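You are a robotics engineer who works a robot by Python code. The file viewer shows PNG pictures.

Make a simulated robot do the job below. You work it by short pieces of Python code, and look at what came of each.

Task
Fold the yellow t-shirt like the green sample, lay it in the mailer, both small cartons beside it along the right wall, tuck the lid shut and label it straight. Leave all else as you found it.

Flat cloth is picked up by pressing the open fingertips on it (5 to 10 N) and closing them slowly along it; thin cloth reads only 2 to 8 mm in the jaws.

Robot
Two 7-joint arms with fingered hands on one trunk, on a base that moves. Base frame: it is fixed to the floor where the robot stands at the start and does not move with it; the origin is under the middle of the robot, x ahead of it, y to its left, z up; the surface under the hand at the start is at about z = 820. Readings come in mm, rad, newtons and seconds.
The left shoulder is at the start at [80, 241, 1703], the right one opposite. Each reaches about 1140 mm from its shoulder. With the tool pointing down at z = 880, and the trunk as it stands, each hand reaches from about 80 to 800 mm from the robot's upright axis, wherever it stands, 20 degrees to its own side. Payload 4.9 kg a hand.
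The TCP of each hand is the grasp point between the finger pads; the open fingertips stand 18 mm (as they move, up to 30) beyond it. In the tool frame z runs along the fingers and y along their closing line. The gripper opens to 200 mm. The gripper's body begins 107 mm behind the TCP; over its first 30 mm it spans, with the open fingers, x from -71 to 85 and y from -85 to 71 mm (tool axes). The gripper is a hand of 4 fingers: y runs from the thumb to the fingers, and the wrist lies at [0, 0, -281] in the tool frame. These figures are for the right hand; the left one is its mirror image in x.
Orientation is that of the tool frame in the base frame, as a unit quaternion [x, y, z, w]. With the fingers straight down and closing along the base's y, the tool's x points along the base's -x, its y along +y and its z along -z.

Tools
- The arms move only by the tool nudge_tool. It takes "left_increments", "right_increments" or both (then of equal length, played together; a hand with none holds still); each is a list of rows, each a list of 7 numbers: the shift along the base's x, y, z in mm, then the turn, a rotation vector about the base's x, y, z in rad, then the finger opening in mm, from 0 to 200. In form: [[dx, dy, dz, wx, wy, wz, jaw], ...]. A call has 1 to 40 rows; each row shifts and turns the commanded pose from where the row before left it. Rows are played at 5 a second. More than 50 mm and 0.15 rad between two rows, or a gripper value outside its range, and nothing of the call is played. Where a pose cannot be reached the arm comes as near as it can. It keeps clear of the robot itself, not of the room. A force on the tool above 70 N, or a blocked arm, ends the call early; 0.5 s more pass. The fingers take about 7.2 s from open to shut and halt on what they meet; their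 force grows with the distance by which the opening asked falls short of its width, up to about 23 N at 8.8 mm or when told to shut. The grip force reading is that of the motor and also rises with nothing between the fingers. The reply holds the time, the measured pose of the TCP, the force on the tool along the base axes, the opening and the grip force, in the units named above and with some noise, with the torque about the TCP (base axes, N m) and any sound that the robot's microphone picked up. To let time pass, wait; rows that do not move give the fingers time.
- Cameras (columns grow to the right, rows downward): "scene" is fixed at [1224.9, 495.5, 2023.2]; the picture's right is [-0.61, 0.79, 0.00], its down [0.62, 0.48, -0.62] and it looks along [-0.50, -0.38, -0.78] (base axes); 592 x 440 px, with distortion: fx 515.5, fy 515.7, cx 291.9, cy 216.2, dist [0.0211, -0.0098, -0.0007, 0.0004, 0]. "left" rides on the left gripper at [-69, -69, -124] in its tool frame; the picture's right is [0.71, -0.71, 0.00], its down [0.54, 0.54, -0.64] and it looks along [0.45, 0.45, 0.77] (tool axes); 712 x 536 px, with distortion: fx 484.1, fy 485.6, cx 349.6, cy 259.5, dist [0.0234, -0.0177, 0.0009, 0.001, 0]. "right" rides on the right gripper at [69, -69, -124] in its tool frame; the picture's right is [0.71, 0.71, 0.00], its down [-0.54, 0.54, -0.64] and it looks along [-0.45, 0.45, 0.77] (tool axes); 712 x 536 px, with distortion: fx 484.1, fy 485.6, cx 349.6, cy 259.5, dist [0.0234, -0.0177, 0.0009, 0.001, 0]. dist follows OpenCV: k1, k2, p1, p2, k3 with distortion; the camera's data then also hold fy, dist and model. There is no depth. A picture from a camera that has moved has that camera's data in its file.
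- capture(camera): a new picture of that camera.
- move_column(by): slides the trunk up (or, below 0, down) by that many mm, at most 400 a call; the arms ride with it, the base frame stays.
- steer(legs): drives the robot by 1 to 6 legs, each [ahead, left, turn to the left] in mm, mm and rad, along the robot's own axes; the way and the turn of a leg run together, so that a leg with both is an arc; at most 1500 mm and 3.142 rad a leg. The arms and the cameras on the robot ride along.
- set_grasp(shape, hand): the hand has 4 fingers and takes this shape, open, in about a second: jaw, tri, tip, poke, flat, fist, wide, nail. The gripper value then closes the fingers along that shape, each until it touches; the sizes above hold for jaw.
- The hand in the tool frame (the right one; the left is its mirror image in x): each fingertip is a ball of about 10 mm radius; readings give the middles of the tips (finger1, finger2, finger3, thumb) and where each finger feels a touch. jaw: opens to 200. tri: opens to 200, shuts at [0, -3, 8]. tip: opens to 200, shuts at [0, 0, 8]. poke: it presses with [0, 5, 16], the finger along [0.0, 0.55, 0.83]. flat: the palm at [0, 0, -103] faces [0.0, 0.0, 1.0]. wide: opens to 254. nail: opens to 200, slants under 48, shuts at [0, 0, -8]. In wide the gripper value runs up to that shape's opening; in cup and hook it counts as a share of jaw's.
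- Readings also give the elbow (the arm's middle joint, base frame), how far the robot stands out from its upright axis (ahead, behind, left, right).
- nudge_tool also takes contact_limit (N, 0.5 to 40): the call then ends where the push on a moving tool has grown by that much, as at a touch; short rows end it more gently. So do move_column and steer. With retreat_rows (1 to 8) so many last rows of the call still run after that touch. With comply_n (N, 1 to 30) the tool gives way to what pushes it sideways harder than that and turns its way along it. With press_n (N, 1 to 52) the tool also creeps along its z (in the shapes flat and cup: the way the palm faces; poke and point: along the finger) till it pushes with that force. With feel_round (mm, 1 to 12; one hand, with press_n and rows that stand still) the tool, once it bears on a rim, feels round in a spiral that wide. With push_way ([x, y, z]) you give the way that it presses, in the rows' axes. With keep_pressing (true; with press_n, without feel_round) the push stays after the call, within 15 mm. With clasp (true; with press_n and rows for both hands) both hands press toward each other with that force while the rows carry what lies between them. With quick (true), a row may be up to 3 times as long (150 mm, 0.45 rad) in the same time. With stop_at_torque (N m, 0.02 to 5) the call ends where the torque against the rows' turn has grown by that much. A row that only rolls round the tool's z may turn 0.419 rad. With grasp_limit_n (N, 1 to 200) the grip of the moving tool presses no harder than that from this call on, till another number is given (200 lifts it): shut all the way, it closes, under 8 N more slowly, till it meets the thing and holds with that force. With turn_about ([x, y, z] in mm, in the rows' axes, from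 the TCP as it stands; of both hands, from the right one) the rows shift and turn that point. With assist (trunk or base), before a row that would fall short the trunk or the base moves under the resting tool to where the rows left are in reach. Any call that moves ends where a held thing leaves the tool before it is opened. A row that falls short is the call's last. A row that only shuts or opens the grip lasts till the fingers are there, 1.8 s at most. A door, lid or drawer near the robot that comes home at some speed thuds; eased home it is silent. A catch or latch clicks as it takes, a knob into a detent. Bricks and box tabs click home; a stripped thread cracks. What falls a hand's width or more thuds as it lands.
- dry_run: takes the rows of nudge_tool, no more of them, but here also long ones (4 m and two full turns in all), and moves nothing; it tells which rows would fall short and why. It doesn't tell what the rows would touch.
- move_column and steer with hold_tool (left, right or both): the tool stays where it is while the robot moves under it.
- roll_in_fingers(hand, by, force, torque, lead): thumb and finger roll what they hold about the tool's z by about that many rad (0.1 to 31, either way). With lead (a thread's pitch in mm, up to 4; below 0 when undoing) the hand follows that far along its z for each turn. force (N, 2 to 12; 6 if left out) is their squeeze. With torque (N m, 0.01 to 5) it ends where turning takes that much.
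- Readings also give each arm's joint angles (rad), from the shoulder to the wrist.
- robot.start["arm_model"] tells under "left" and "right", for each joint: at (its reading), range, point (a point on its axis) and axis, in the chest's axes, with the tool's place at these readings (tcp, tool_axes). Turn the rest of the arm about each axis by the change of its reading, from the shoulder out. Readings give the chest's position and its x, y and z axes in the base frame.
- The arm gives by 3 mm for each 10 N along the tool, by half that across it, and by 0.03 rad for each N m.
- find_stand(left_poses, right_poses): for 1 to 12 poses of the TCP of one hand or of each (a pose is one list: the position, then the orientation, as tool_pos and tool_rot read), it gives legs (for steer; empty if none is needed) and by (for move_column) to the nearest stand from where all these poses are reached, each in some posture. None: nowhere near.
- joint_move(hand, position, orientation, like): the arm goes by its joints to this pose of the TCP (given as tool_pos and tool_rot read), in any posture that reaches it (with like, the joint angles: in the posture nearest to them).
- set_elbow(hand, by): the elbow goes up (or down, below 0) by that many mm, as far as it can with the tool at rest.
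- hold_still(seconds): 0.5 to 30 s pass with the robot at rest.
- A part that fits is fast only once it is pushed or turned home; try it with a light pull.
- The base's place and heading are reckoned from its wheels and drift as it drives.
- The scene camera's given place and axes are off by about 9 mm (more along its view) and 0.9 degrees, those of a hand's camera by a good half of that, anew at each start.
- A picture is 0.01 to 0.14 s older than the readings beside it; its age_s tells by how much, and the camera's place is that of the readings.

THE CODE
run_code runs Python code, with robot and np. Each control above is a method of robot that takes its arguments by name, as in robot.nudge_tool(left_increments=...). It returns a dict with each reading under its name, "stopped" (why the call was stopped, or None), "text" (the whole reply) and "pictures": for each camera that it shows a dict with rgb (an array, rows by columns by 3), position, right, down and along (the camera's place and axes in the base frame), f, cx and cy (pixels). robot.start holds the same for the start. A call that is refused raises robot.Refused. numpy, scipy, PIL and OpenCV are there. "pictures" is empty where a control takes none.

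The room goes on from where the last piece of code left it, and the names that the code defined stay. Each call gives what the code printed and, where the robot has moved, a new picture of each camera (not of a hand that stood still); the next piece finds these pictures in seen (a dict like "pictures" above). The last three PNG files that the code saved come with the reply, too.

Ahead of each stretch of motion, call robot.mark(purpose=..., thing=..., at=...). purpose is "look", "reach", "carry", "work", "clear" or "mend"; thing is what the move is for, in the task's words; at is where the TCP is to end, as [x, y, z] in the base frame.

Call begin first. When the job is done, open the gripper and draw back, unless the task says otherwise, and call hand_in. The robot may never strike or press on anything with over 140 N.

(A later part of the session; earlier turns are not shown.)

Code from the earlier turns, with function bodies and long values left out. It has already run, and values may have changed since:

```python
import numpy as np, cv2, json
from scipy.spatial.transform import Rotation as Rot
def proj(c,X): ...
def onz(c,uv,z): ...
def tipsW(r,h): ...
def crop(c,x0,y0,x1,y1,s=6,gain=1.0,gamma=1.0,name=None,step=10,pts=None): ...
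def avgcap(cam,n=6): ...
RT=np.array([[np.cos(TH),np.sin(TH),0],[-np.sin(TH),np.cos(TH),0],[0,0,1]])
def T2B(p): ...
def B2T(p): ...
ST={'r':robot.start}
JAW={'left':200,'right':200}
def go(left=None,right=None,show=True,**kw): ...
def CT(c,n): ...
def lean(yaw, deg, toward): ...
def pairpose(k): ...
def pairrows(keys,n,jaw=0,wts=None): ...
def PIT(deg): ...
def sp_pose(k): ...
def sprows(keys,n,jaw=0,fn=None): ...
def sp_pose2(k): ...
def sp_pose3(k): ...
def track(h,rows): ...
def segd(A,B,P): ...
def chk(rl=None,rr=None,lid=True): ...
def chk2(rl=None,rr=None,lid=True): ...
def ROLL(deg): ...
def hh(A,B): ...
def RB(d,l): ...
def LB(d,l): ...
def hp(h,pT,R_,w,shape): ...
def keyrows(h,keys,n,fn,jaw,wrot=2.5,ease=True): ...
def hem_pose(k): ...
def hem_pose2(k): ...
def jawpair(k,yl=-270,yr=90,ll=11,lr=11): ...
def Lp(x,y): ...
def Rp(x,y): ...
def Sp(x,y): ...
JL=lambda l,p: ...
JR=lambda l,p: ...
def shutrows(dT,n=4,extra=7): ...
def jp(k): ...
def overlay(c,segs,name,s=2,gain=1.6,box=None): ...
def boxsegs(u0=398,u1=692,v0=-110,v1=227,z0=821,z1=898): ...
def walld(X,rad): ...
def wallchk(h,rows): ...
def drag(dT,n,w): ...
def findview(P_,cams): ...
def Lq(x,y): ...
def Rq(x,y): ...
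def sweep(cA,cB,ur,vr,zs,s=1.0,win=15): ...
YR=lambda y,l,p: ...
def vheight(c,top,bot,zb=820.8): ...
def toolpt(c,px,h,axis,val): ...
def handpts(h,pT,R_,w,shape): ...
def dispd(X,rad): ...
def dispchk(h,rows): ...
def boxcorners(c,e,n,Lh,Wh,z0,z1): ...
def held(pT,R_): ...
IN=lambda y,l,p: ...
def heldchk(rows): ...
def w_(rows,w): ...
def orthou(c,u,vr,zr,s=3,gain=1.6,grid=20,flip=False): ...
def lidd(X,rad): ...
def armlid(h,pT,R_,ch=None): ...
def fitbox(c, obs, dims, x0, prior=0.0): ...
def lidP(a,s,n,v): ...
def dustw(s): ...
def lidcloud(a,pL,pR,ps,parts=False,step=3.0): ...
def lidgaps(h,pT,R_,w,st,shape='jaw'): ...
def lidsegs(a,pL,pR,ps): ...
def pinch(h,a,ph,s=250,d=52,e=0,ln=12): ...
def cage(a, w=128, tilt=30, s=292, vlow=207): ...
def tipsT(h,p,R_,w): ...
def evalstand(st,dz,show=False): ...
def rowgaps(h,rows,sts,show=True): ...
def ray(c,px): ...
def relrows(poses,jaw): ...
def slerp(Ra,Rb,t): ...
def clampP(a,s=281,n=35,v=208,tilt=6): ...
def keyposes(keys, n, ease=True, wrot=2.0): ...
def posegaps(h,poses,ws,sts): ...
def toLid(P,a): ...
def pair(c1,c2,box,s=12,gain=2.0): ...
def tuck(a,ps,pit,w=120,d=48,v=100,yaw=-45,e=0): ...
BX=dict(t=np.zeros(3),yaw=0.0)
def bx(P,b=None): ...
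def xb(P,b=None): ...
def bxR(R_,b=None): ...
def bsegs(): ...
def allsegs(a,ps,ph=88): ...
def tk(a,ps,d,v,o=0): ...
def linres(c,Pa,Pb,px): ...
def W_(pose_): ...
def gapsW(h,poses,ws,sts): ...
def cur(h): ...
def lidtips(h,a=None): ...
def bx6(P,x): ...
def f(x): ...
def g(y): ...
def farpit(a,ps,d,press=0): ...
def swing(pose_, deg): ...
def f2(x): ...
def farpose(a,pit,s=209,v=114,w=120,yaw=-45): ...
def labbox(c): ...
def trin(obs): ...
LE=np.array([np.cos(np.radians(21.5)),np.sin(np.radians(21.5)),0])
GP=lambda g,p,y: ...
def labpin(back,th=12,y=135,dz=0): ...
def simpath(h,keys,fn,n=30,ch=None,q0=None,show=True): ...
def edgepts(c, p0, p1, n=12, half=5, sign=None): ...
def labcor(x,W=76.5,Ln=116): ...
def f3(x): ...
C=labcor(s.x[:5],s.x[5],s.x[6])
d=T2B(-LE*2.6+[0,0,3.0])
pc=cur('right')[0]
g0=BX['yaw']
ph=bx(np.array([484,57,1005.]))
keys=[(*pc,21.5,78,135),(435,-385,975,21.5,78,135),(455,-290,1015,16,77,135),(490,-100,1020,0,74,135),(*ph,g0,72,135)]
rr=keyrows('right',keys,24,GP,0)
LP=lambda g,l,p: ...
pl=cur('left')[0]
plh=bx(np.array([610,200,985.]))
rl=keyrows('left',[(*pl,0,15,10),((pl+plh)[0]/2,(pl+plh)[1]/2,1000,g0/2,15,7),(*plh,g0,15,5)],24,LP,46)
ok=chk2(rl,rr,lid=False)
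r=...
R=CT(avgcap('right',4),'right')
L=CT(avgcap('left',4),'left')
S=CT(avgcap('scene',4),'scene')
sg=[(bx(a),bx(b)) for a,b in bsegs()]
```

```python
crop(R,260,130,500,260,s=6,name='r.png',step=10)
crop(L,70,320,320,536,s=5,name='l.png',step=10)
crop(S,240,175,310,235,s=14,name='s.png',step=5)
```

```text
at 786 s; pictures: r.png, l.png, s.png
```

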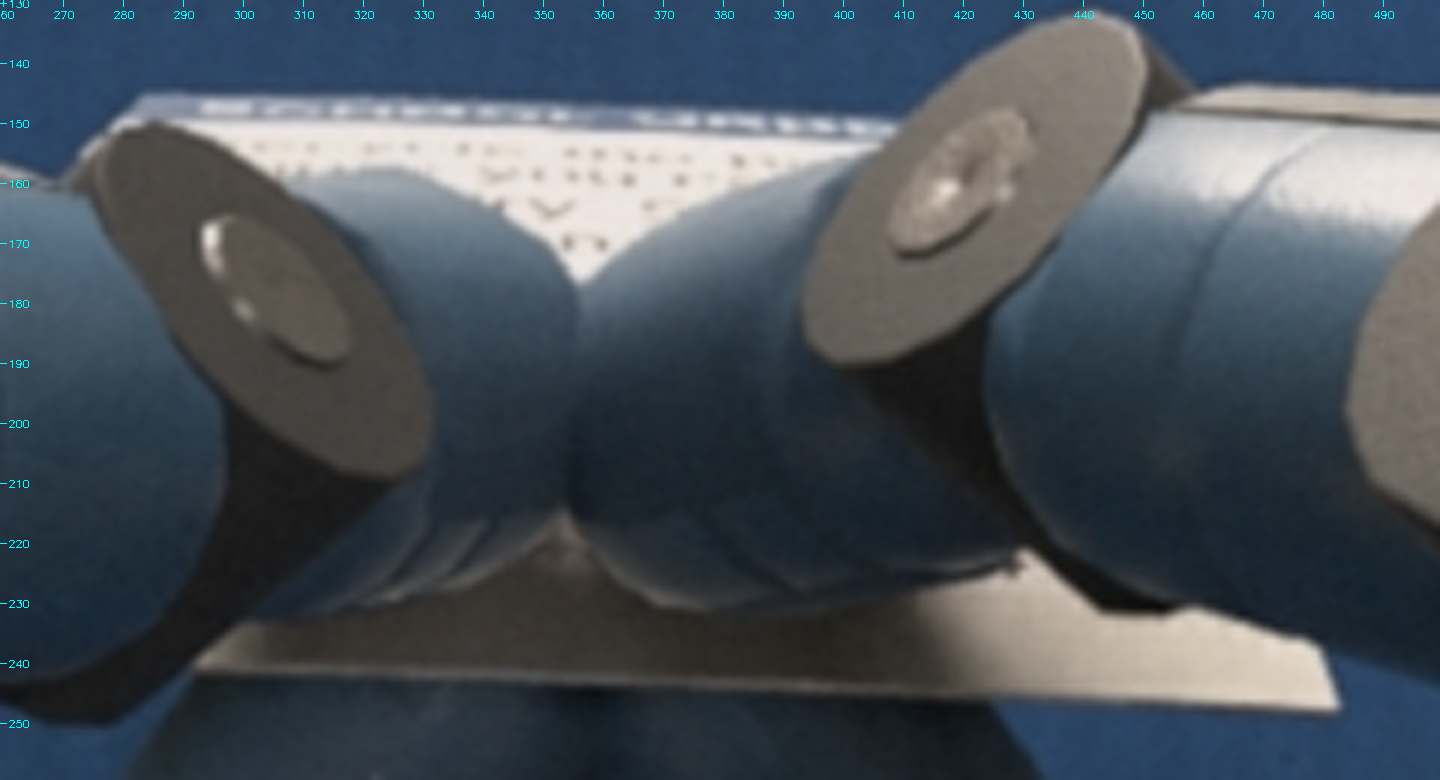

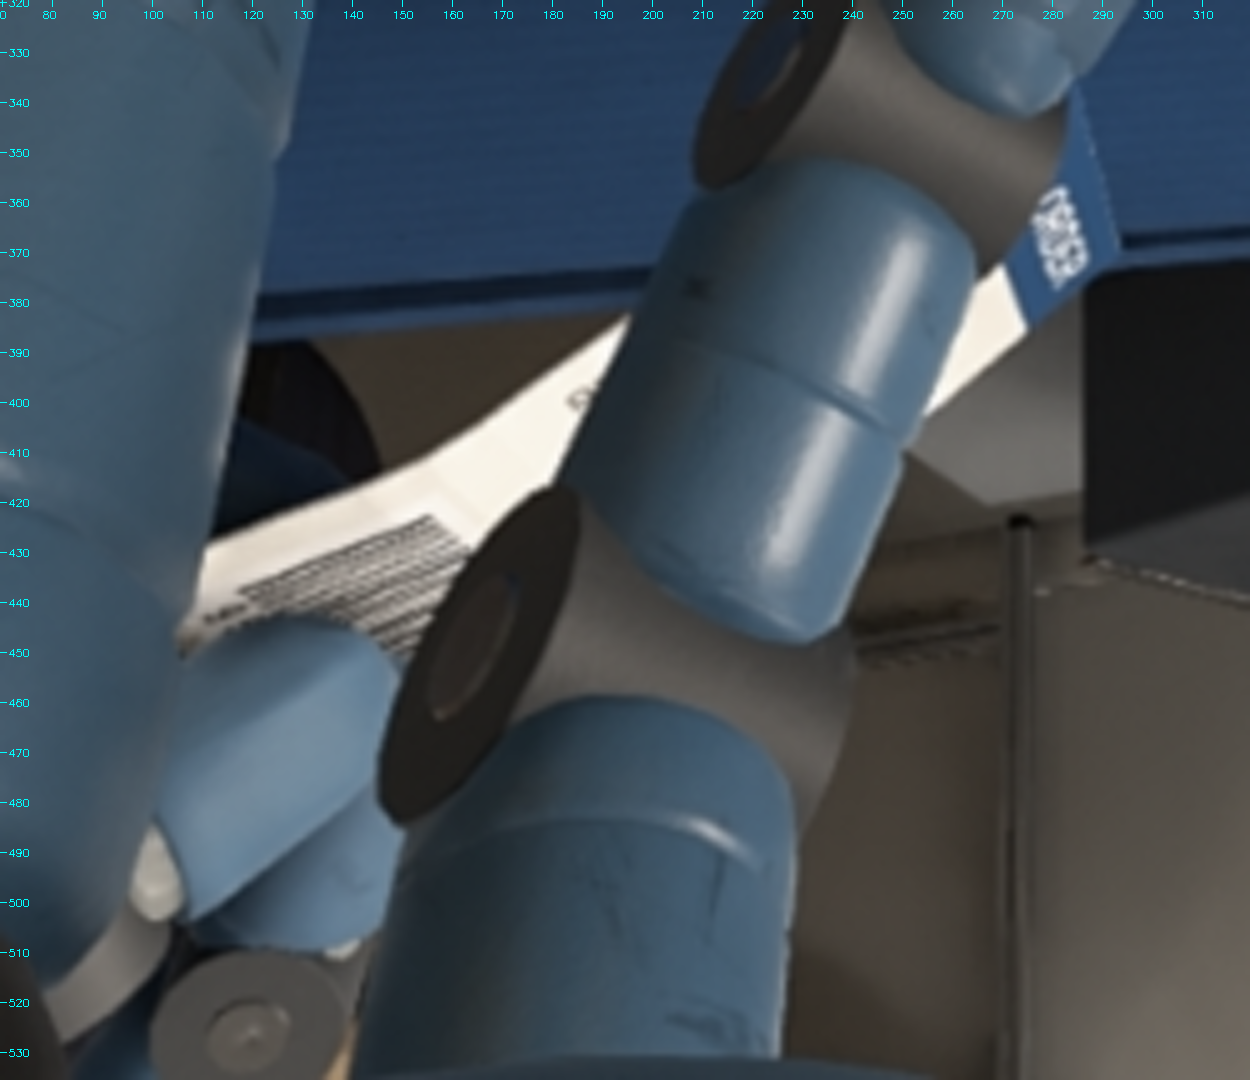

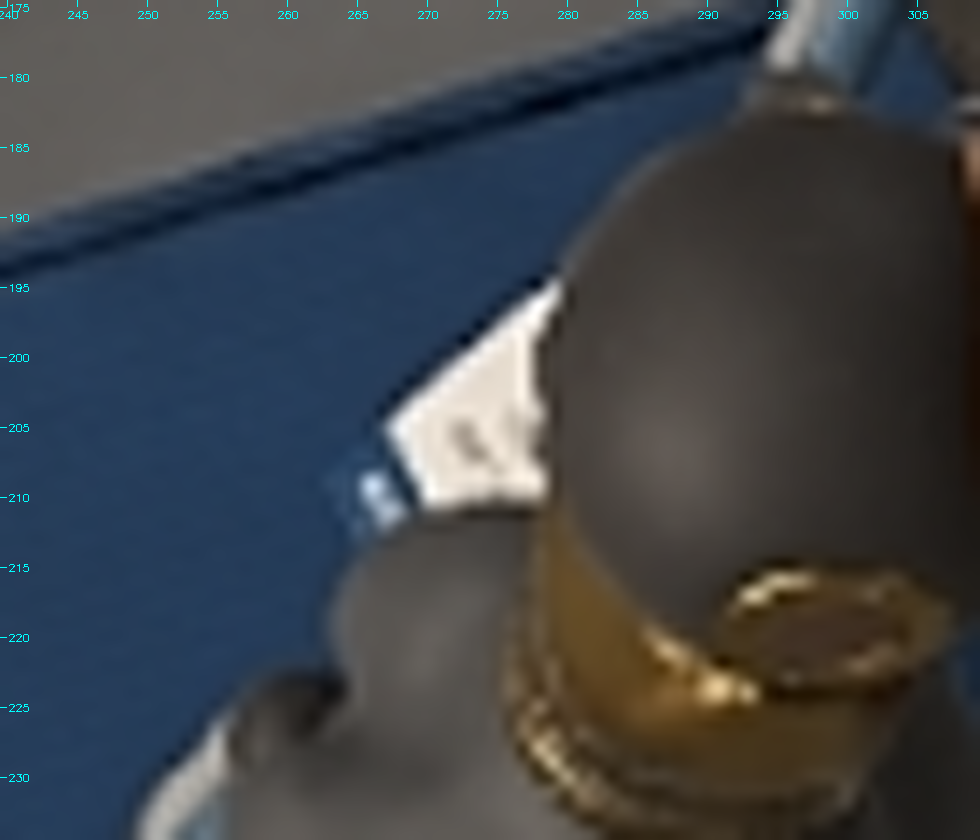

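```python
from scipy.optimize import least_squares
def labmodel(x):
    p0=x[:3]; Rm=Rot.from_euler('zx',[0,0]).as_matrix()
    Rm=(Rot.from_euler('z',x[3],degrees=True)*Rot.from_euler('x',x[4],degrees=True)).as_matrix()
    Wd,Ln=x[5],x[6]; a=x[7:11]; s=np.linspace(0,Ln,5)
    C=[np.zeros(3)]
    for i in range(4): C.append(C[-1]+Ln/4*np.array([np.cos(np.radians(a[i])),0,-np.sin(np.radians(a[i]))]))
    C=np.array(C)
    def P(sv,t):
        c=np.array([np.interp(sv,s,C[:,k]) for k in range(3)])
        return p0+Rm@(c+np.array([0,t*Wd/2,0]))
    return P,Ln
def dseg(c,Ps,px):
    U=proj(c,np.array(Ps)); best=None
    for a,b in zip(U[:-1],U[1:]):
        d=b-a; k=np.clip((np.array(px)-a)@d/(d@d),0,1); e=np.array(px)-(a+k*d); sgn=np.sign(e[0]*d[1]-e[1]*d[0]); v=np.linalg.norm(e)*sgn
        if best is None or abs(v)<abs(best): best=v
    return best
fe=edgepts(R,(296,241.5),(478,247.8),n=8,half=3)
he=edgepts(R,(296,149.8),(400,153),n=8,half=1.5,sign=1)
print(fe.round(1),he.round(1))
def res(x):
    P,Ln=labmodel(x); B=lambda s,t: bx(P(s,t)); hs=Ln-x[11]; r=[]
    r+=list(proj(R,[B(Ln,1)])[0]-[283.5,145.2]); r+=list(proj(R,[B(0,-1)])[0]-[482.7,248])
    r+=[linres(R,B(0,1),B(0,-1),p) for p in fe]
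    r+=[linres(R,B(hs,1),B(hs,-1),p) for p in he]
    r+=list((proj(L,[B(Ln,-1)])[0]-[293.8,369]-x[12:14])); r+=[linres(L,B(Ln,1),B(Ln,-1),np.array([284.5,338])+x[12:14])]
    r+=list((proj(L,[B(hs,-1)])[0]-[275,385.5]-x[12:14]))
    ss=np.linspace(0,Ln,5)
    r+=[dseg(L,[B(s,-1) for s in ss],np.array([255,402])+x[12:14])]
    r+=[dseg(L,[B(s,1) for s in ss],np.array(p)+x[12:14]) for p in [(110,429.5),(135,419.5),(155,411),(175,397),(195,382.5)]]
    r+=list((proj(S,[B(hs,-1)])[0]-[266.8,205])*0.7); r+=[dseg(S,[B(s,-1) for s in ss],(279.5,194))*0.7]
    r+=[(x[5]-77)/2,(x[6]-116)/2,(x[11]-13)/3,x[12]/2,x[13]/2]+list(np.diff(x[7:11])/15)
    # pinch passes through the label
    pin=xb(cur('right')[0]+cur('right')[1].apply([0,0,4])@RT)
    q=P(14,0); r+=[(q[2]-pin[2])/1.5,(q[0]-pin[0])/6]
    return np.array(r)
x0=np.array([474,57,1008,0,0,77,116,20,25,35,40,13,0,0.])
o=least_squares(res,x0); print(o.x.round(1)); print(res(o.x).round(1))
cov=np.linalg.inv(o.jac.T@o.jac); print(np.sqrt(np.diag(cov)).round(1))
P,Ln=labmodel(o.x)
for s in np.linspace(0,Ln,5): print(P(s,1).round(1),P(s,-1).round(1))
sgl=[]; ss=np.linspace(0,Ln,5)
for a,b in zip(ss[:-1],ss[1:]): sgl+=[(bx(P(a,1)),bx(P(b,1))),(bx(P(a,-1)),bx(P(b,-1)))]
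sgl+=[(bx(P(s,1)),bx(P(s,-1))) for s in ss]
overlay(R,sgl,'r.png',s=4,gain=1,box=(220,110,520,290)); overlay(L,sgl,'l.png',s=4,gain=1,box=(40,290,330,536))
```

```text
[[296.  241.1]
 [322.  242.3]
 [348.  243.2]
 [374.  244.1]
 [400.  245.2]
 [426.  245. ]
 [452.  246. ]
 [478.  247.7]] [[296.  149.9]
 [310.9 150. ]
 [325.7 150.1]
 [340.6 150.6]
 [355.4 151.2]
 [370.3 151.7]
 [385.1 152.6]
 [400.  153.1]]
[ 4.7810e+02  5.7000e+01  1.0078e+03 -5.0000e-01  1.5000e+00  7.6500e+01
  1.1460e+02  1.6600e+01  2.9500e+01  3.6800e+01  3.8800e+01  1.5700e+01
  1.3000e+00  7.0000e-01]
[-0.2  0.   0.  -0.5  0.4 -0.  -0.1 -0.1 -0.4  0.7  0.5 -0.3 -0.5 -0.1
  0.3  0.3  0.2  0.2 -0.1 -0.2 -0.5  0.4 -0.6 -0.  -0.4  0.1  0.6  0.9
 -2.  -0.2  1.1 -0.1 -0.1  0.3 -0.3 -0.7  0.9  0.6  0.4  0.9  0.5  0.1
  0.2  0.7]
[0.8 0.7 1.2 0.4 0.5 1.  1.4 2.4 1.5 2.  1.4 0.8 1.3 1.3]
[ 478.5   95.2 1008.8] [ 477.8   18.8 1006.8]
[ 506.    95.2 1000.6] [505.2  18.8 998.6]
[530.9  95.3 986.5] [530.2  18.9 984.5]
[553.9  95.5 969.3] [553.1  19.1 967.4]
[576.2  95.8 951.4] [575.5  19.4 949.4]
at 786 s; pictures: r.png, l.png
```

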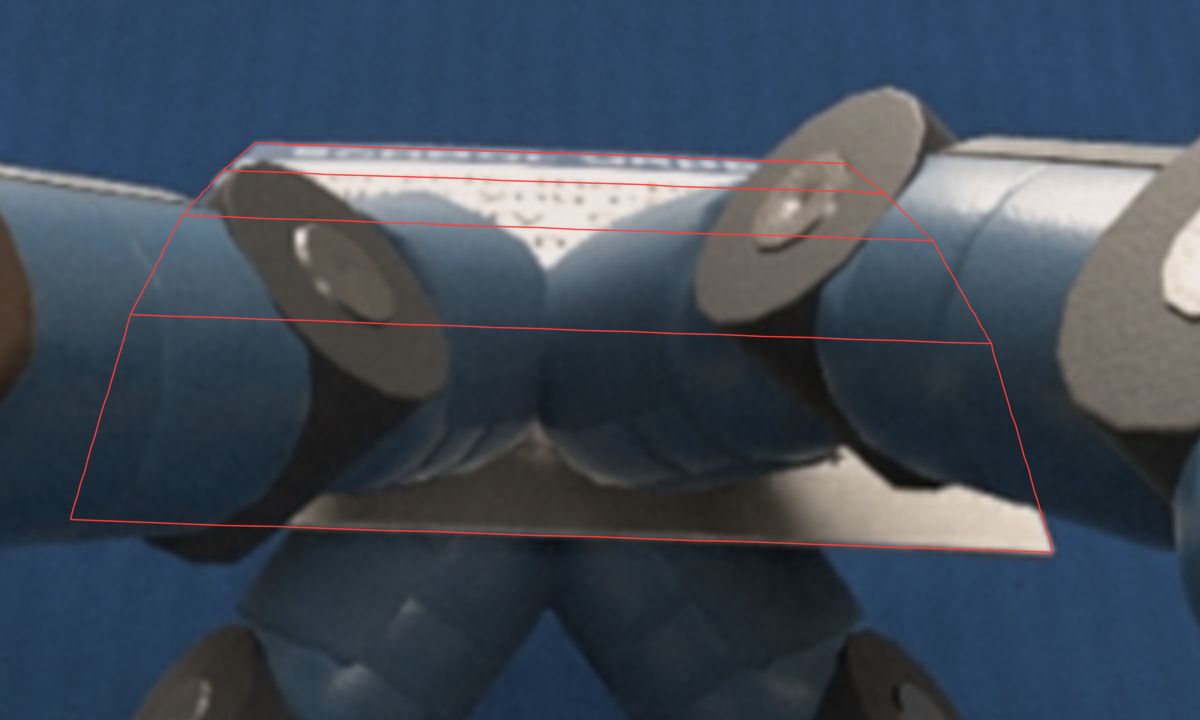

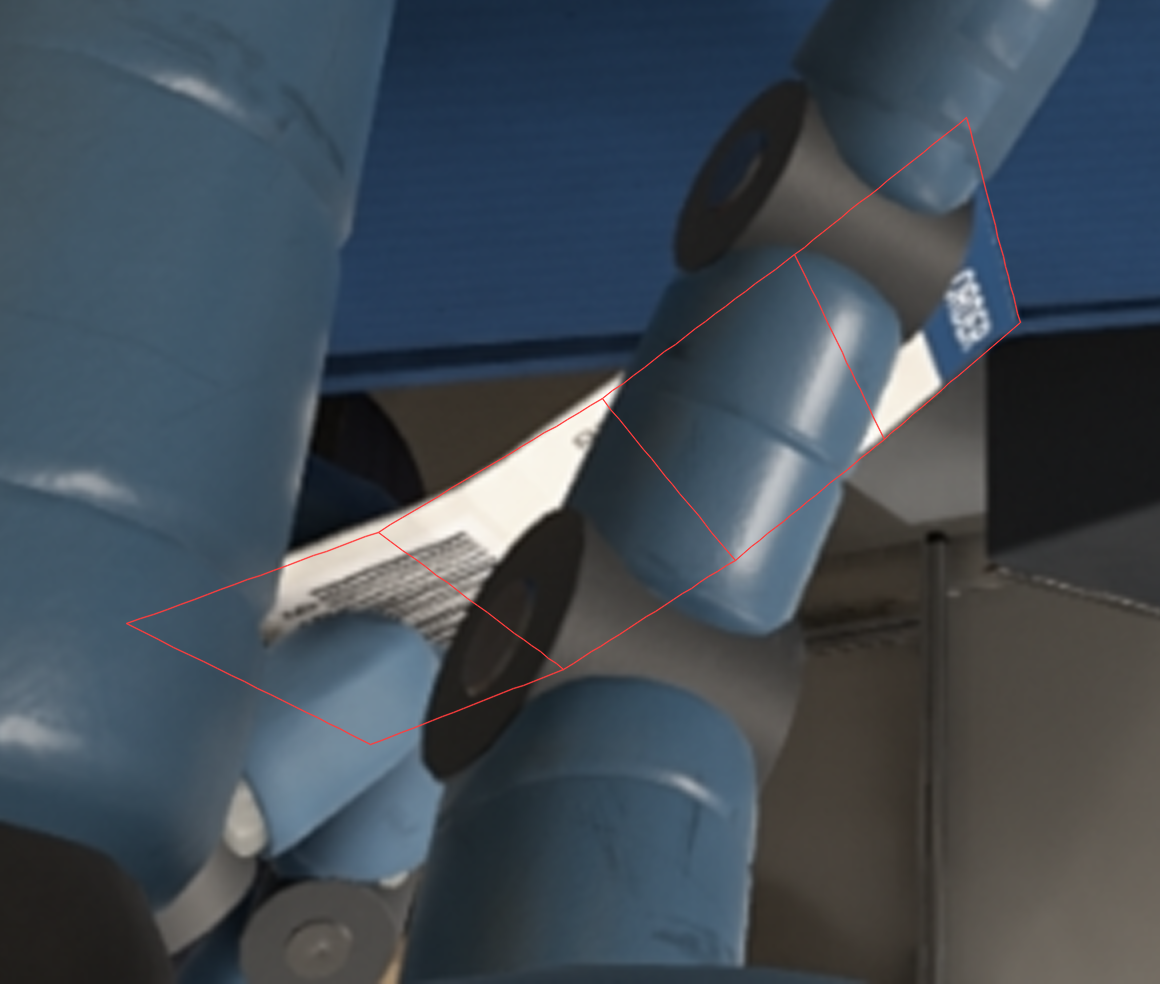

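```python
pR,RR=cur('right'); pL,RL=cur('left')
def RRf(dp,k=1): return Rot.from_euler('z',0.5*k,degrees=True)*Rot.from_euler('x',-1.5*k,degrees=True)*Rot.from_euler('y',dp,degrees=True)*RR
print(xb(pR), RR.apply([0,0,1]))
v0=xb(pR)[1]
kr=[(pR,RR),(bx([499,v0,982]),RRf(1,.8)),(bx([505.5,v0,959]),RRf(2)),(bx([498.5,v0,945]),RRf(6)),(bx([495.5,v0,935]),RRf(9)),(bx([496.5,v0,930]),RRf(10))]
n=16
pr=keyposes(kr,n,wrot=1.0); rr=relrows(pr,JAW['right'])
kl=[(pL,RL),(bx([598,140,985]),LP(g0,9,3)),(bx([578,75,972]),LP(g0,2,1)),(bx([571,57,955]),LP(g0,0,0))]
pl=keyposes(kl,n); rl=relrows(pl,46)
for a,b in zip(pr,pl): print(xb(a[0]).round(1),xb(b[0]).round(1))
print(JAW); print(chk2(rl,rr,lid=False))
print(xb(tipsT('left',*pl[-1],46)).round(1))
print(ST['r']['text'][-1500:])
```

```text
[ 483.64640956   56.93574285 1004.7       ] [ 0.84566775 -0.43541246 -0.30864551]
[ 483.6   56.9 1004.7] [610.4 201.  984.3]
[ 485.5   56.9 1002.7] [609.6 196.1 984.5]
[488.6  56.9 999.1] [608.2 187.5 984.7]
[492.1  56.9 994.4] [606.2 176.8 984.8]
[495.2  56.9 989.6] [604.  166.2 984.9]
[497.9  56.9 984.6] [601.7 155.6 985. ]
[500.   56.9 979.4] [599.3 145.2 985. ]
[502.2  56.9 973.9] [596.7 134.8 984.9]
[504.   56.9 968.2] [593.7 124.1 984.1]
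[505.2  56.9 962.6] [590.6 113.4 982.7]
[505.3  56.9 957.3] [587.4 102.8 980.6]
[502.9  56.9 952.3] [584.   92.6 978. ]
[499.6  56.9 947.4] [580.8  82.9 975. ]
[497.4  56.9 942.2] [577.7  74.1 971.6]
[495.7  56.9 936.9] [574.7  66.1 965.6]
[495.8  56.9 932.5] [572.3  60.2 958.9]
[496.5  56.9 930. ] [571.  57. 955.]
{'left': 46.0, 'right': 0.0}
left n 16 elbow v 319 449 end [ 371.  319. 1445.] lid 35 err 0.0 step 11 0.021
right n 16 elbow v -190 -142 end [ -36. -142. 1087.] lid 324 err 0.0 step 6 0.03
hand-hand 24 at 15 hand-lid {'left': -31, 'right': 139} lowest {'left': 937, 'right': 906}
True
[[594.3  33.7 947. ]
 [547.7  33.7 947. ]
 [547.7  80.3 947. ]
 [594.3  80.3 947. ]]
t: 786.4
left_tool_pos: [688.9, 4.9, 984.3]
left_tool_rot: [0.792, -0.595, 0.064, 0.124]
left_force: [-2.3, 2.1, -0.6]
left_torque: [-0.47, -0.5, 0.05]
left_gripper_width: 45.5
left_finger_force: 0.1
left_shape: jaw
left_fingertips: [[-33.3, 0.0, 8.4], [0.0, 31.8, 7.8], [31.3, -0.2, 7.7], [0.3, -32.2, 8.1]]
left_joint angles: [0.415, 1.374, -1.962, 1.077, -1.323, 0.949, 1.1]
left_elbow: [442.0, 359.0, 1432.0]
right_tool_pos: [509.8, -64.0, 1004.7]
right_tool_rot: [0.654, -0.476, 0.581, -0.09]
right_force: [-0.8, -2.8, -2.6]
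right_torque: [-0.1, 0.06, 0.41]
right_gripper_width: 19.8
right_finger_force: 9.4
right_shape: jaw
right_fingertips: [[11.1, -0.9, 3.1], [-0.3, 11.2, 4.3], [-10.6, 0.4, 3.8], [-0.7, -13.6, 4.6]]
right_touch: [[5.3, -0.6, 4.6], [0.6, 6.1, 4.2], -, -]
right_joint angles: [1.227, 0.143, -2.093, 1.752, -1.059, -1.178, -2.616]
right_elbow: [-68.0, -186.0, 1089.0]
left joints allow a turn about the tool's z of: [4.014, -1.92]
right joints allow a turn about the tool's z of: [5.585, -1.745]
trunk travel left (down, up): [-552.0, 288.0]
robot x, y, heading: [-129.9, 107.9, -0.243]
stands out: [900.0, 300.0, 470.0, 340.0]
chest position: [-121.5, 105.9, 1534.3]
chest axes: [[0.9714, -0.2376, -0.0044], [0.2376, 0.9714, -0.0009], [0.0044, -0.0002, 1.0]]
stops so far: 2
at 786 s; pictures: scene
```

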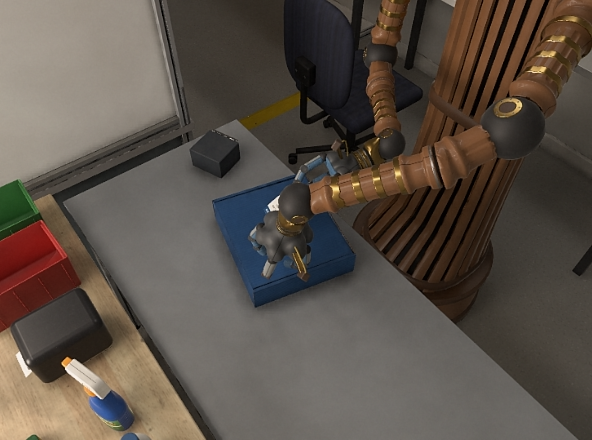

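```python
ubx=T2B(bx([1.,0,0]))-T2B(bx([0.,0,0])); print(ubx)
Rbx=Rot.from_euler('z',np.arctan2(ubx[1],ubx[0]))
def RRf(dp,k=1): return Rbx*Rot.from_euler('z',0.5*k,degrees=True)*Rot.from_euler('x',-1.5*k,degrees=True)*Rot.from_euler('y',dp,degrees=True)*Rbx.inv()*RR
print((Rbx.inv()*RR).as_matrix().round(3)); print((Rbx.inv()*RRf(10)).as_matrix().round(3)); print((Rbx.inv()*LP(g0,0,0)).as_matrix().round(3))
kr=[(pR,RR),(bx([499,v0,982]),RRf(1,.8)),(bx([505.5,v0,959]),RRf(2)),(bx([498.5,v0,945]),RRf(6)),(bx([495.5,v0,935]),RRf(9)),(bx([496.5,v0,930]),RRf(10))]
pr=keyposes(kr,n,wrot=1.0); rr=relrows(pr,JAW['right'])
print(chk2(rl,rr,lid=False))
print(np.array(rr).round(3))
print(robot.dry_run(left_increments=rl,right_increments=rr)['text'])
```

```text
[ 0.88617336 -0.46335384  0.        ]
[[ 0.223 -0.213  0.951]
 [-0.704 -0.71   0.006]
 [ 0.674 -0.671 -0.309]]
[[ 0.343 -0.32   0.883]
 [-0.684 -0.729  0.001]
 [ 0.644 -0.605 -0.469]]
[[ 0.707 -0.707  0.   ]
 [-0.707 -0.707 -0.   ]
 [ 0.     0.    -1.   ]]
left n 16 elbow v 319 449 end [ 371.  319. 1445.] lid 35 err 0.0 step 11 0.021
right n 16 elbow v -190 -154 end [ -33. -154. 1087.] lid 322 err 0.0 step 6 0.03
hand-hand 24 at 15 hand-lid {'left': -31, 'right': 139} lowest {'left': 937, 'right': 908}
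True
[[ 1.614e+00 -8.440e-01 -1.978e+00 -2.000e-03  3.000e-03  1.000e-03
   0.000e+00]
 [ 2.734e+00 -1.430e+00 -3.610e+00 -3.000e-03  4.000e-03  1.000e-03
   0.000e+00]
 [ 3.135e+00 -1.639e+00 -4.672e+00 -3.000e-03  5.000e-03  2.000e-03
   0.000e+00]
 [ 2.767e+00 -1.447e+00 -4.838e+00 -2.000e-03  5.000e-03  1.000e-03
   0.000e+00]
 [ 2.341e+00 -1.224e+00 -4.991e+00 -1.000e-03  5.000e-03  1.000e-03
   0.000e+00]
 [ 1.940e+00 -1.014e+00 -5.176e+00 -0.000e+00  5.000e-03  1.000e-03
   0.000e+00]
 [ 1.901e+00 -9.940e-01 -5.537e+00  0.000e+00  3.000e-03  0.000e+00
   0.000e+00]
 [ 1.643e+00 -8.590e-01 -5.707e+00  1.000e-03  3.000e-03  0.000e+00
   0.000e+00]
 [ 1.063e+00 -5.560e-01 -5.629e+00  1.000e-03  5.000e-03  0.000e+00
   0.000e+00]
 [ 4.000e-02 -2.100e-02 -5.308e+00  2.000e-03  8.000e-03 -0.000e+00
   0.000e+00]
 [-2.137e+00  1.118e+00 -4.973e+00  1.000e-02  2.000e-02 -1.000e-03
   0.000e+00]
 [-2.875e+00  1.503e+00 -4.925e+00  1.400e-02  2.700e-02 -1.000e-03
   0.000e+00]
 [-1.992e+00  1.041e+00 -5.143e+00  1.300e-02  2.500e-02 -1.000e-03
   0.000e+00]
 [-1.520e+00  7.950e-01 -5.324e+00  1.300e-02  2.600e-02 -1.000e-03
   0.000e+00]
 [ 9.600e-02 -5.000e-02 -4.371e+00  8.000e-03  1.600e-02 -0.000e+00
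   0.000e+00]
 [ 6.400e-01 -3.350e-01 -2.517e+00  4.000e-03  7.000e-03 -0.000e+00
   0.000e+00]]
every row is in reach
left fingertips at the last pose, as now bent (base frame): [[577.0, -72.0, 947.0], [557.0, -113.0, 947.0], [597.0, -134.0, 947.0], [619.0, -94.0, 947.0]]
right fingertips at the last pose, as now bent (base frame): [[524.0, -79.0, 937.0], [517.0, -77.0, 922.0], [524.0, -63.0, 921.0], [532.0, -65.0, 936.0]]
at 786 s; pictures: scene
```

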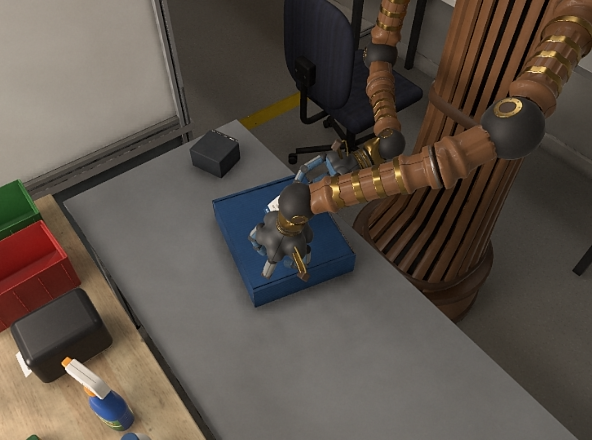

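```python
robot.mark(purpose='carry',thing='label',at=[float(x) for x in T2B(pr[-1][0])])
r=go(rl,rr)
R=CT(avgcap('right',4),'right'); L=CT(avgcap('left',4),'left'); S=CT(avgcap('scene',4),'scene'); R152,L152,S152=R,L,S
tg=[(481.4,18.7),(596,18.7),(596,95.3),(481.4,95.3)]
sgt=[(bx(np.r_[tg[i],901]),bx(np.r_[tg[(i+1)%4],901])) for i in range(4)]
overlay(R,sg+sgt,'r.png',s=2,gain=1.0); overlay(L,sg+sgt,'l.png',s=2,gain=1.0)
print(xb(cur('right')[0]),xb(cur('left')[0]))
```

```text
t 790.6 stopped None
["left joints allow a turn about the tool's z of: [4.538, -1.396]", "right joints allow a turn about the tool's z of: [5.76, -1.745]", 'stops so far: 2']
left T [595.2  40.8 954.7] F [-1.8  0.8  1.6] w 45.5 gf 0.1 elb [ 370.4  322.4 1450. ]
right T [523.2  56.6 930.2] F [ 0.3 -2.  -1.2] w 20.0 gf 9.9 elb [ -30.9 -162.2 1087. ]
[497.15288288  56.42078802 930.2       ] [570.84635106  58.12746544 954.7       ]
at 791 s; pictures: scene, right, left, r.png, l.png
```

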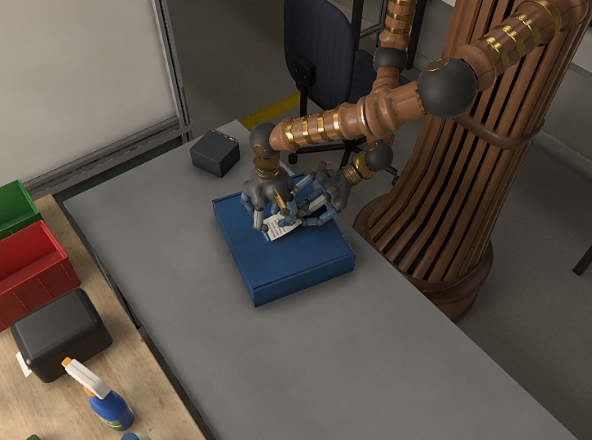

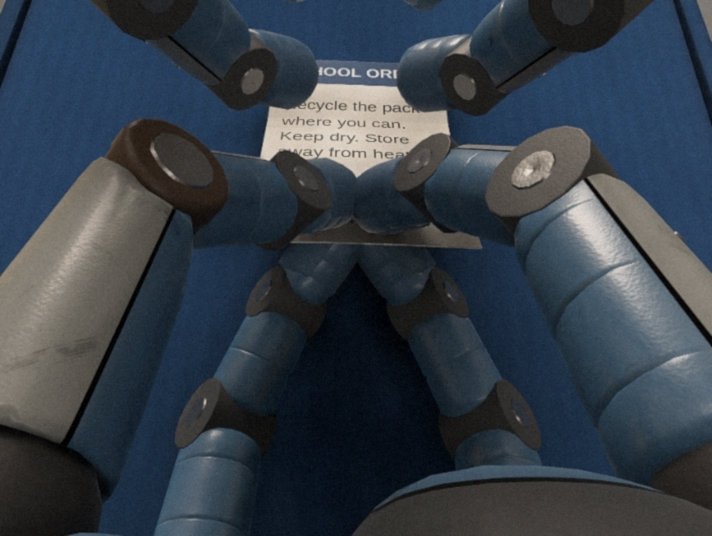

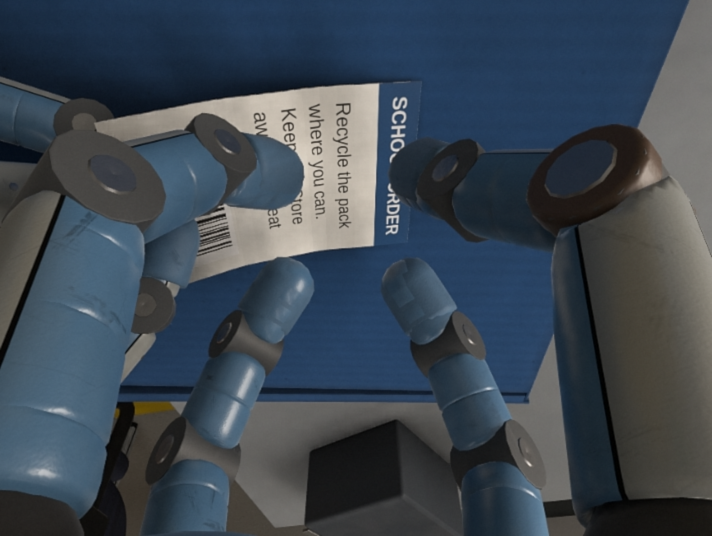

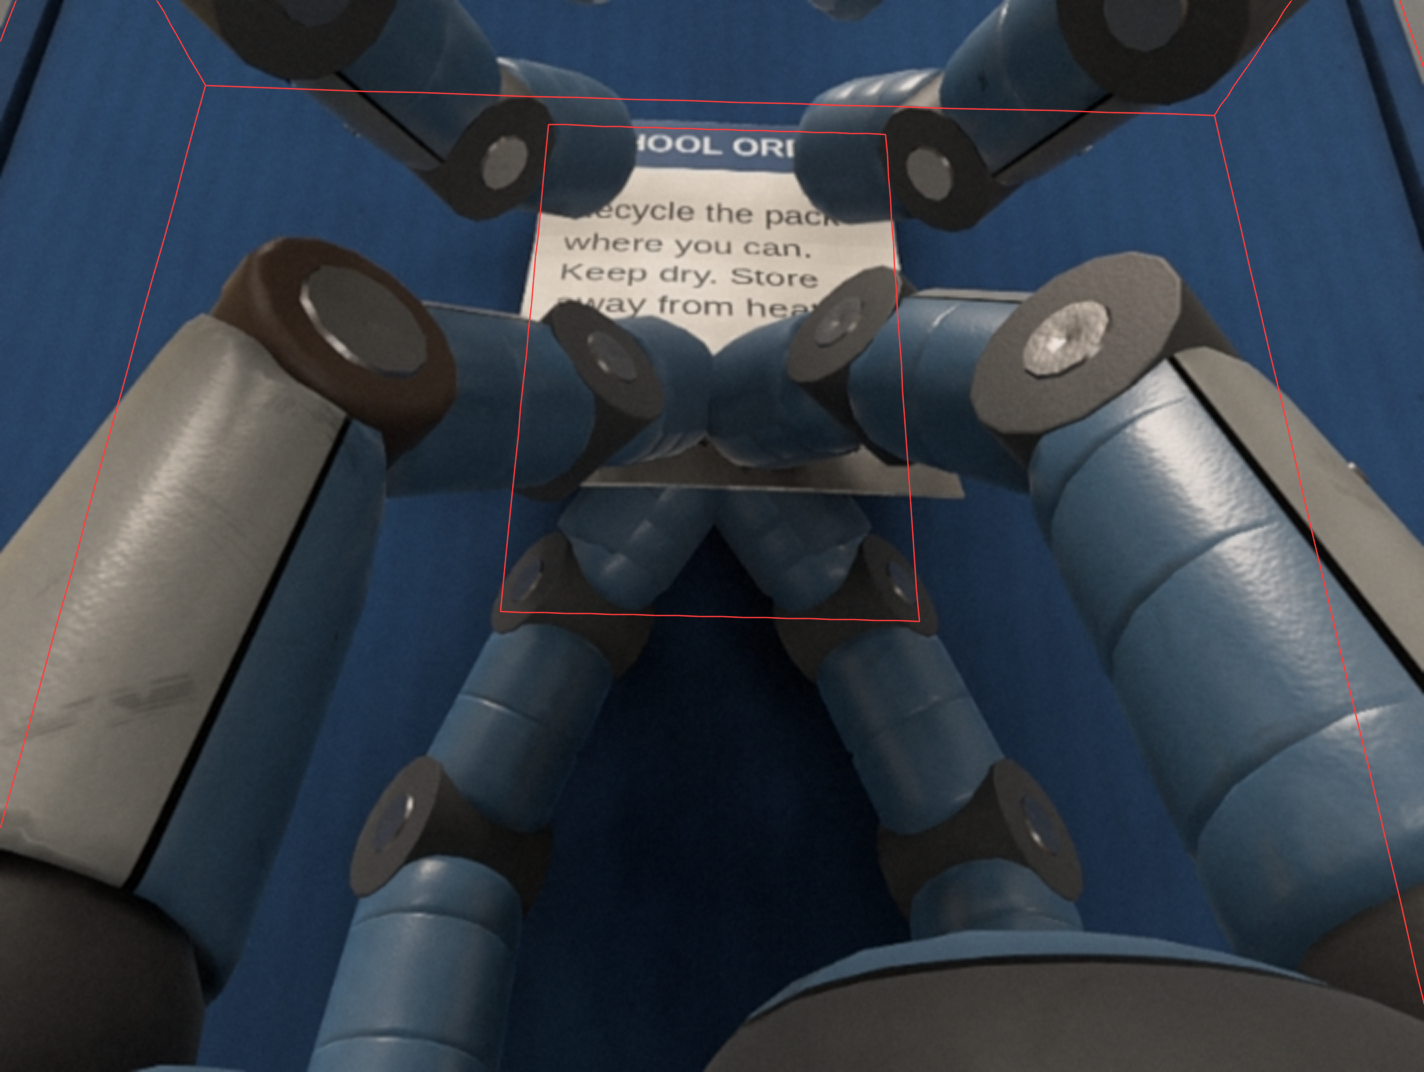

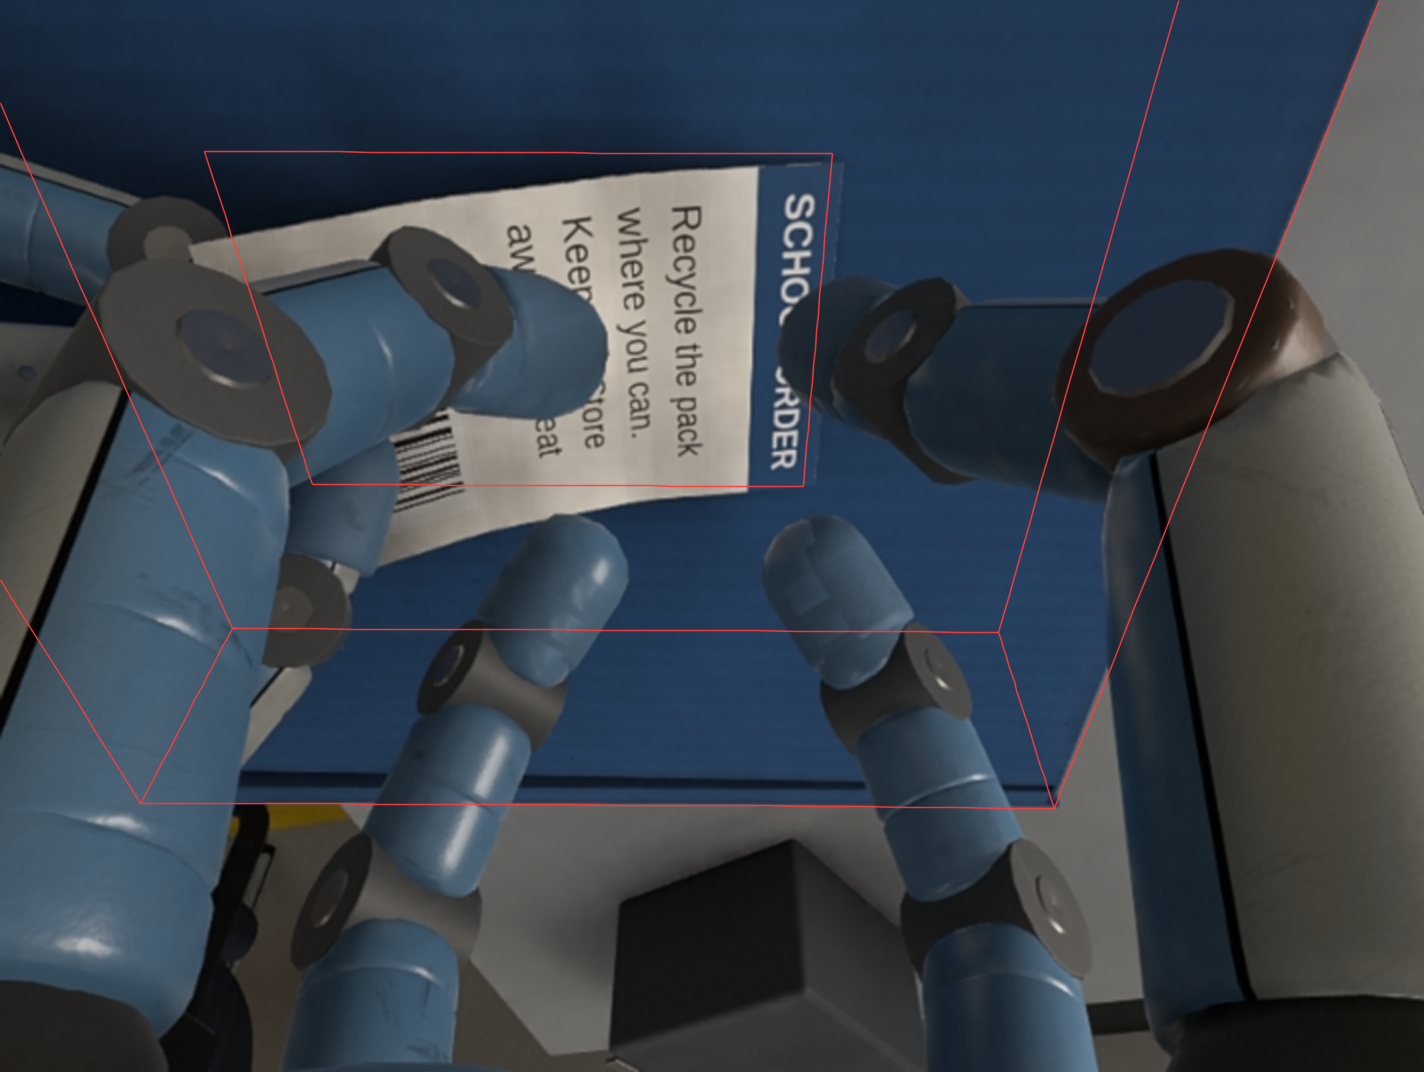

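```python
def angl(c,p0,p1,z,n=10,half=3,sign=None):
    e=edgepts(c,p0,p1,n=n,half=half,sign=sign); P_=xb(onz(c,e,z)); m=P_[:,:2].mean(0); u_,s_,vt=np.linalg.svd(P_[:,:2]-m); d=vt[0]
    a=np.degrees(np.arctan2(d[1],d[0])); a=(a+45)%90-45
    return round(a,2),m.round(1),round(s_[1]/np.sqrt(n),2)
print('L header',angl(L,(379.3,88),(374.2,242),901))
print('L hinge',angl(L,(687,4),(640,118),901,half=4))
print('L right gap',angl(L,(270,389),(400,391.5),899,half=4,sign=-1),angl(L,(270,394),(400,396.5),899,half=4,sign=1))
print('R header',angl(R,(322,83.7),(395,86),901))
print('R gaps',angl(R,(27,4),(4,68),899,half=4,sign=1),angl(R,(676,4),(708,88),899,half=4,sign=-1))
```

```text
L header (np.float64(0.22), array([582.9,  57.5]), np.float64(0.07))
L hinge (np.float64(-0.39), array([683.3,  99.9]), np.float64(0.03))
L right gap (np.float64(-1.23), array([562.8, -97.3]), np.float64(0.09)) (np.float64(-0.02), array([ 562.7, -103. ]), np.float64(0.11))
R header (np.float64(-0.85), array([584.4,  56.7]), np.float64(0.1))
R gaps (np.float64(0.76), array([609.4, 217.5]), np.float64(0.16)) (np.float64(0.93), array([ 615.6, -102.4]), np.float64(0.13))
at 791 s; pictures: none, as the robot has not moved
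```

```python
pR,RR1=cur('right'); pL,RL=cur('left')
n=7
pr=keyposes([(pR,RR1),(bx(xb(pR)+[1,0,-3.5]),RR1)],n); rr=relrows(pr,0.)
pl=keyposes([(pL,RL),(bx([570.5,57,922]),LP(g0,0,0))],n); rl=relrows(pl,46)
print(chk2(rl,rr,lid=False))
```

```text
left n 7 elbow v 308 319 end [ 365.  308. 1422.] lid 96 err 0.0 step 6 0.001
right n 7 elbow v -155 -153 end [ -33. -153. 1087.] lid 321 err 0.0 step 1 0.0
hand-hand 17 at 6 hand-lid {'left': 25, 'right': 146} lowest {'left': 904, 'right': 904}
True
at 791 s; pictures: scene
```

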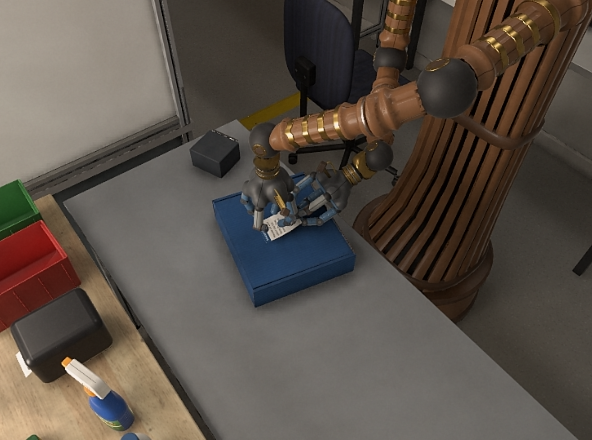

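```python
robot.mark(purpose='work',thing='label',at=[float(x) for x in T2B(bx([570.5,57,918]))])
r=go(rl,rr)
r=go([[0,0,0,0,0,0,46]]*3,None,press_n=10,keep_pressing=True)
print(r['left_touch'] if 'left_touch' in r else None, r['text'][:400])
R=CT(avgcap('right',4),'right'); L=CT(avgcap('left',4),'left'); R153,L153=R,L
overlay(R,sg+sgt,'r.png',s=2,gain=1.2); overlay(L,sg+sgt,'l.png',s=2,gain=1.2)
print(xb(cur('right')[0]),xb(cur('left')[0]))
```

```text
t 792.4 stopped None
["left joints allow a turn about the tool's z of: [4.538, -1.396]", "right joints allow a turn about the tool's z of: [5.76, -1.745]", 'stops so far: 2']
left T [594.4  39.1 923.2] F [-1.7  0.3  1.1] w 45.8 gf 0.0 elb [ 364.8  307.6 1426. ]
right T [523.8  56.5 926.7] F [-0.5 -3.9 -3.1] w 20.0 gf 9.3 elb [ -31.4 -160.2 1087. ]
t 793.4 stopped None
["left joints allow a turn about the tool's z of: [4.538, -1.396]", 'stops so far: 2']
left T [594.7  38.8 921.1] F [-2.7  0.2  9.7] w 45.8 gf 0.1 elb [ 364.3  305.5 1423. ]
right T [523.8  56.4 925.9] F [ 0.5 -2.8 -6.2] w 19.2 gf 13.4 elb [ -31.7 -159.3 1087. ]
[[-30.5, 6.6, 18.4], [-5.0, 30.6, 18.9], None, None] t: 793.4
left_tool_pos: [586.6, -105.2, 921.1]
left_tool_rot: [0.806, -0.592, -0.007, -0.001]
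left_force: [-2.6, 0.9, 9.7]
left_mean force: [-2.14, 1.41, 6.26]
left_still pressing with: 10
left_torque: [-0.04, -0.11, 0.03]
left_gripper_width: 45.8
left_finger_force: 0.1
left_shape: jaw
left_fingertips: [[-32.2, 0.2, 7.8], [0.0, 31.8, 7.8], [31.3, -0.2, 7.7], [0.3, -32.2, 8.1]]
left_touch: [[-30.5,
[497.78318339  56.3686222  925.9       ] [570.83438726  56.06594735 921.1       ]
at 793 s; pictures: scene, right, left, r.png, l.png
```

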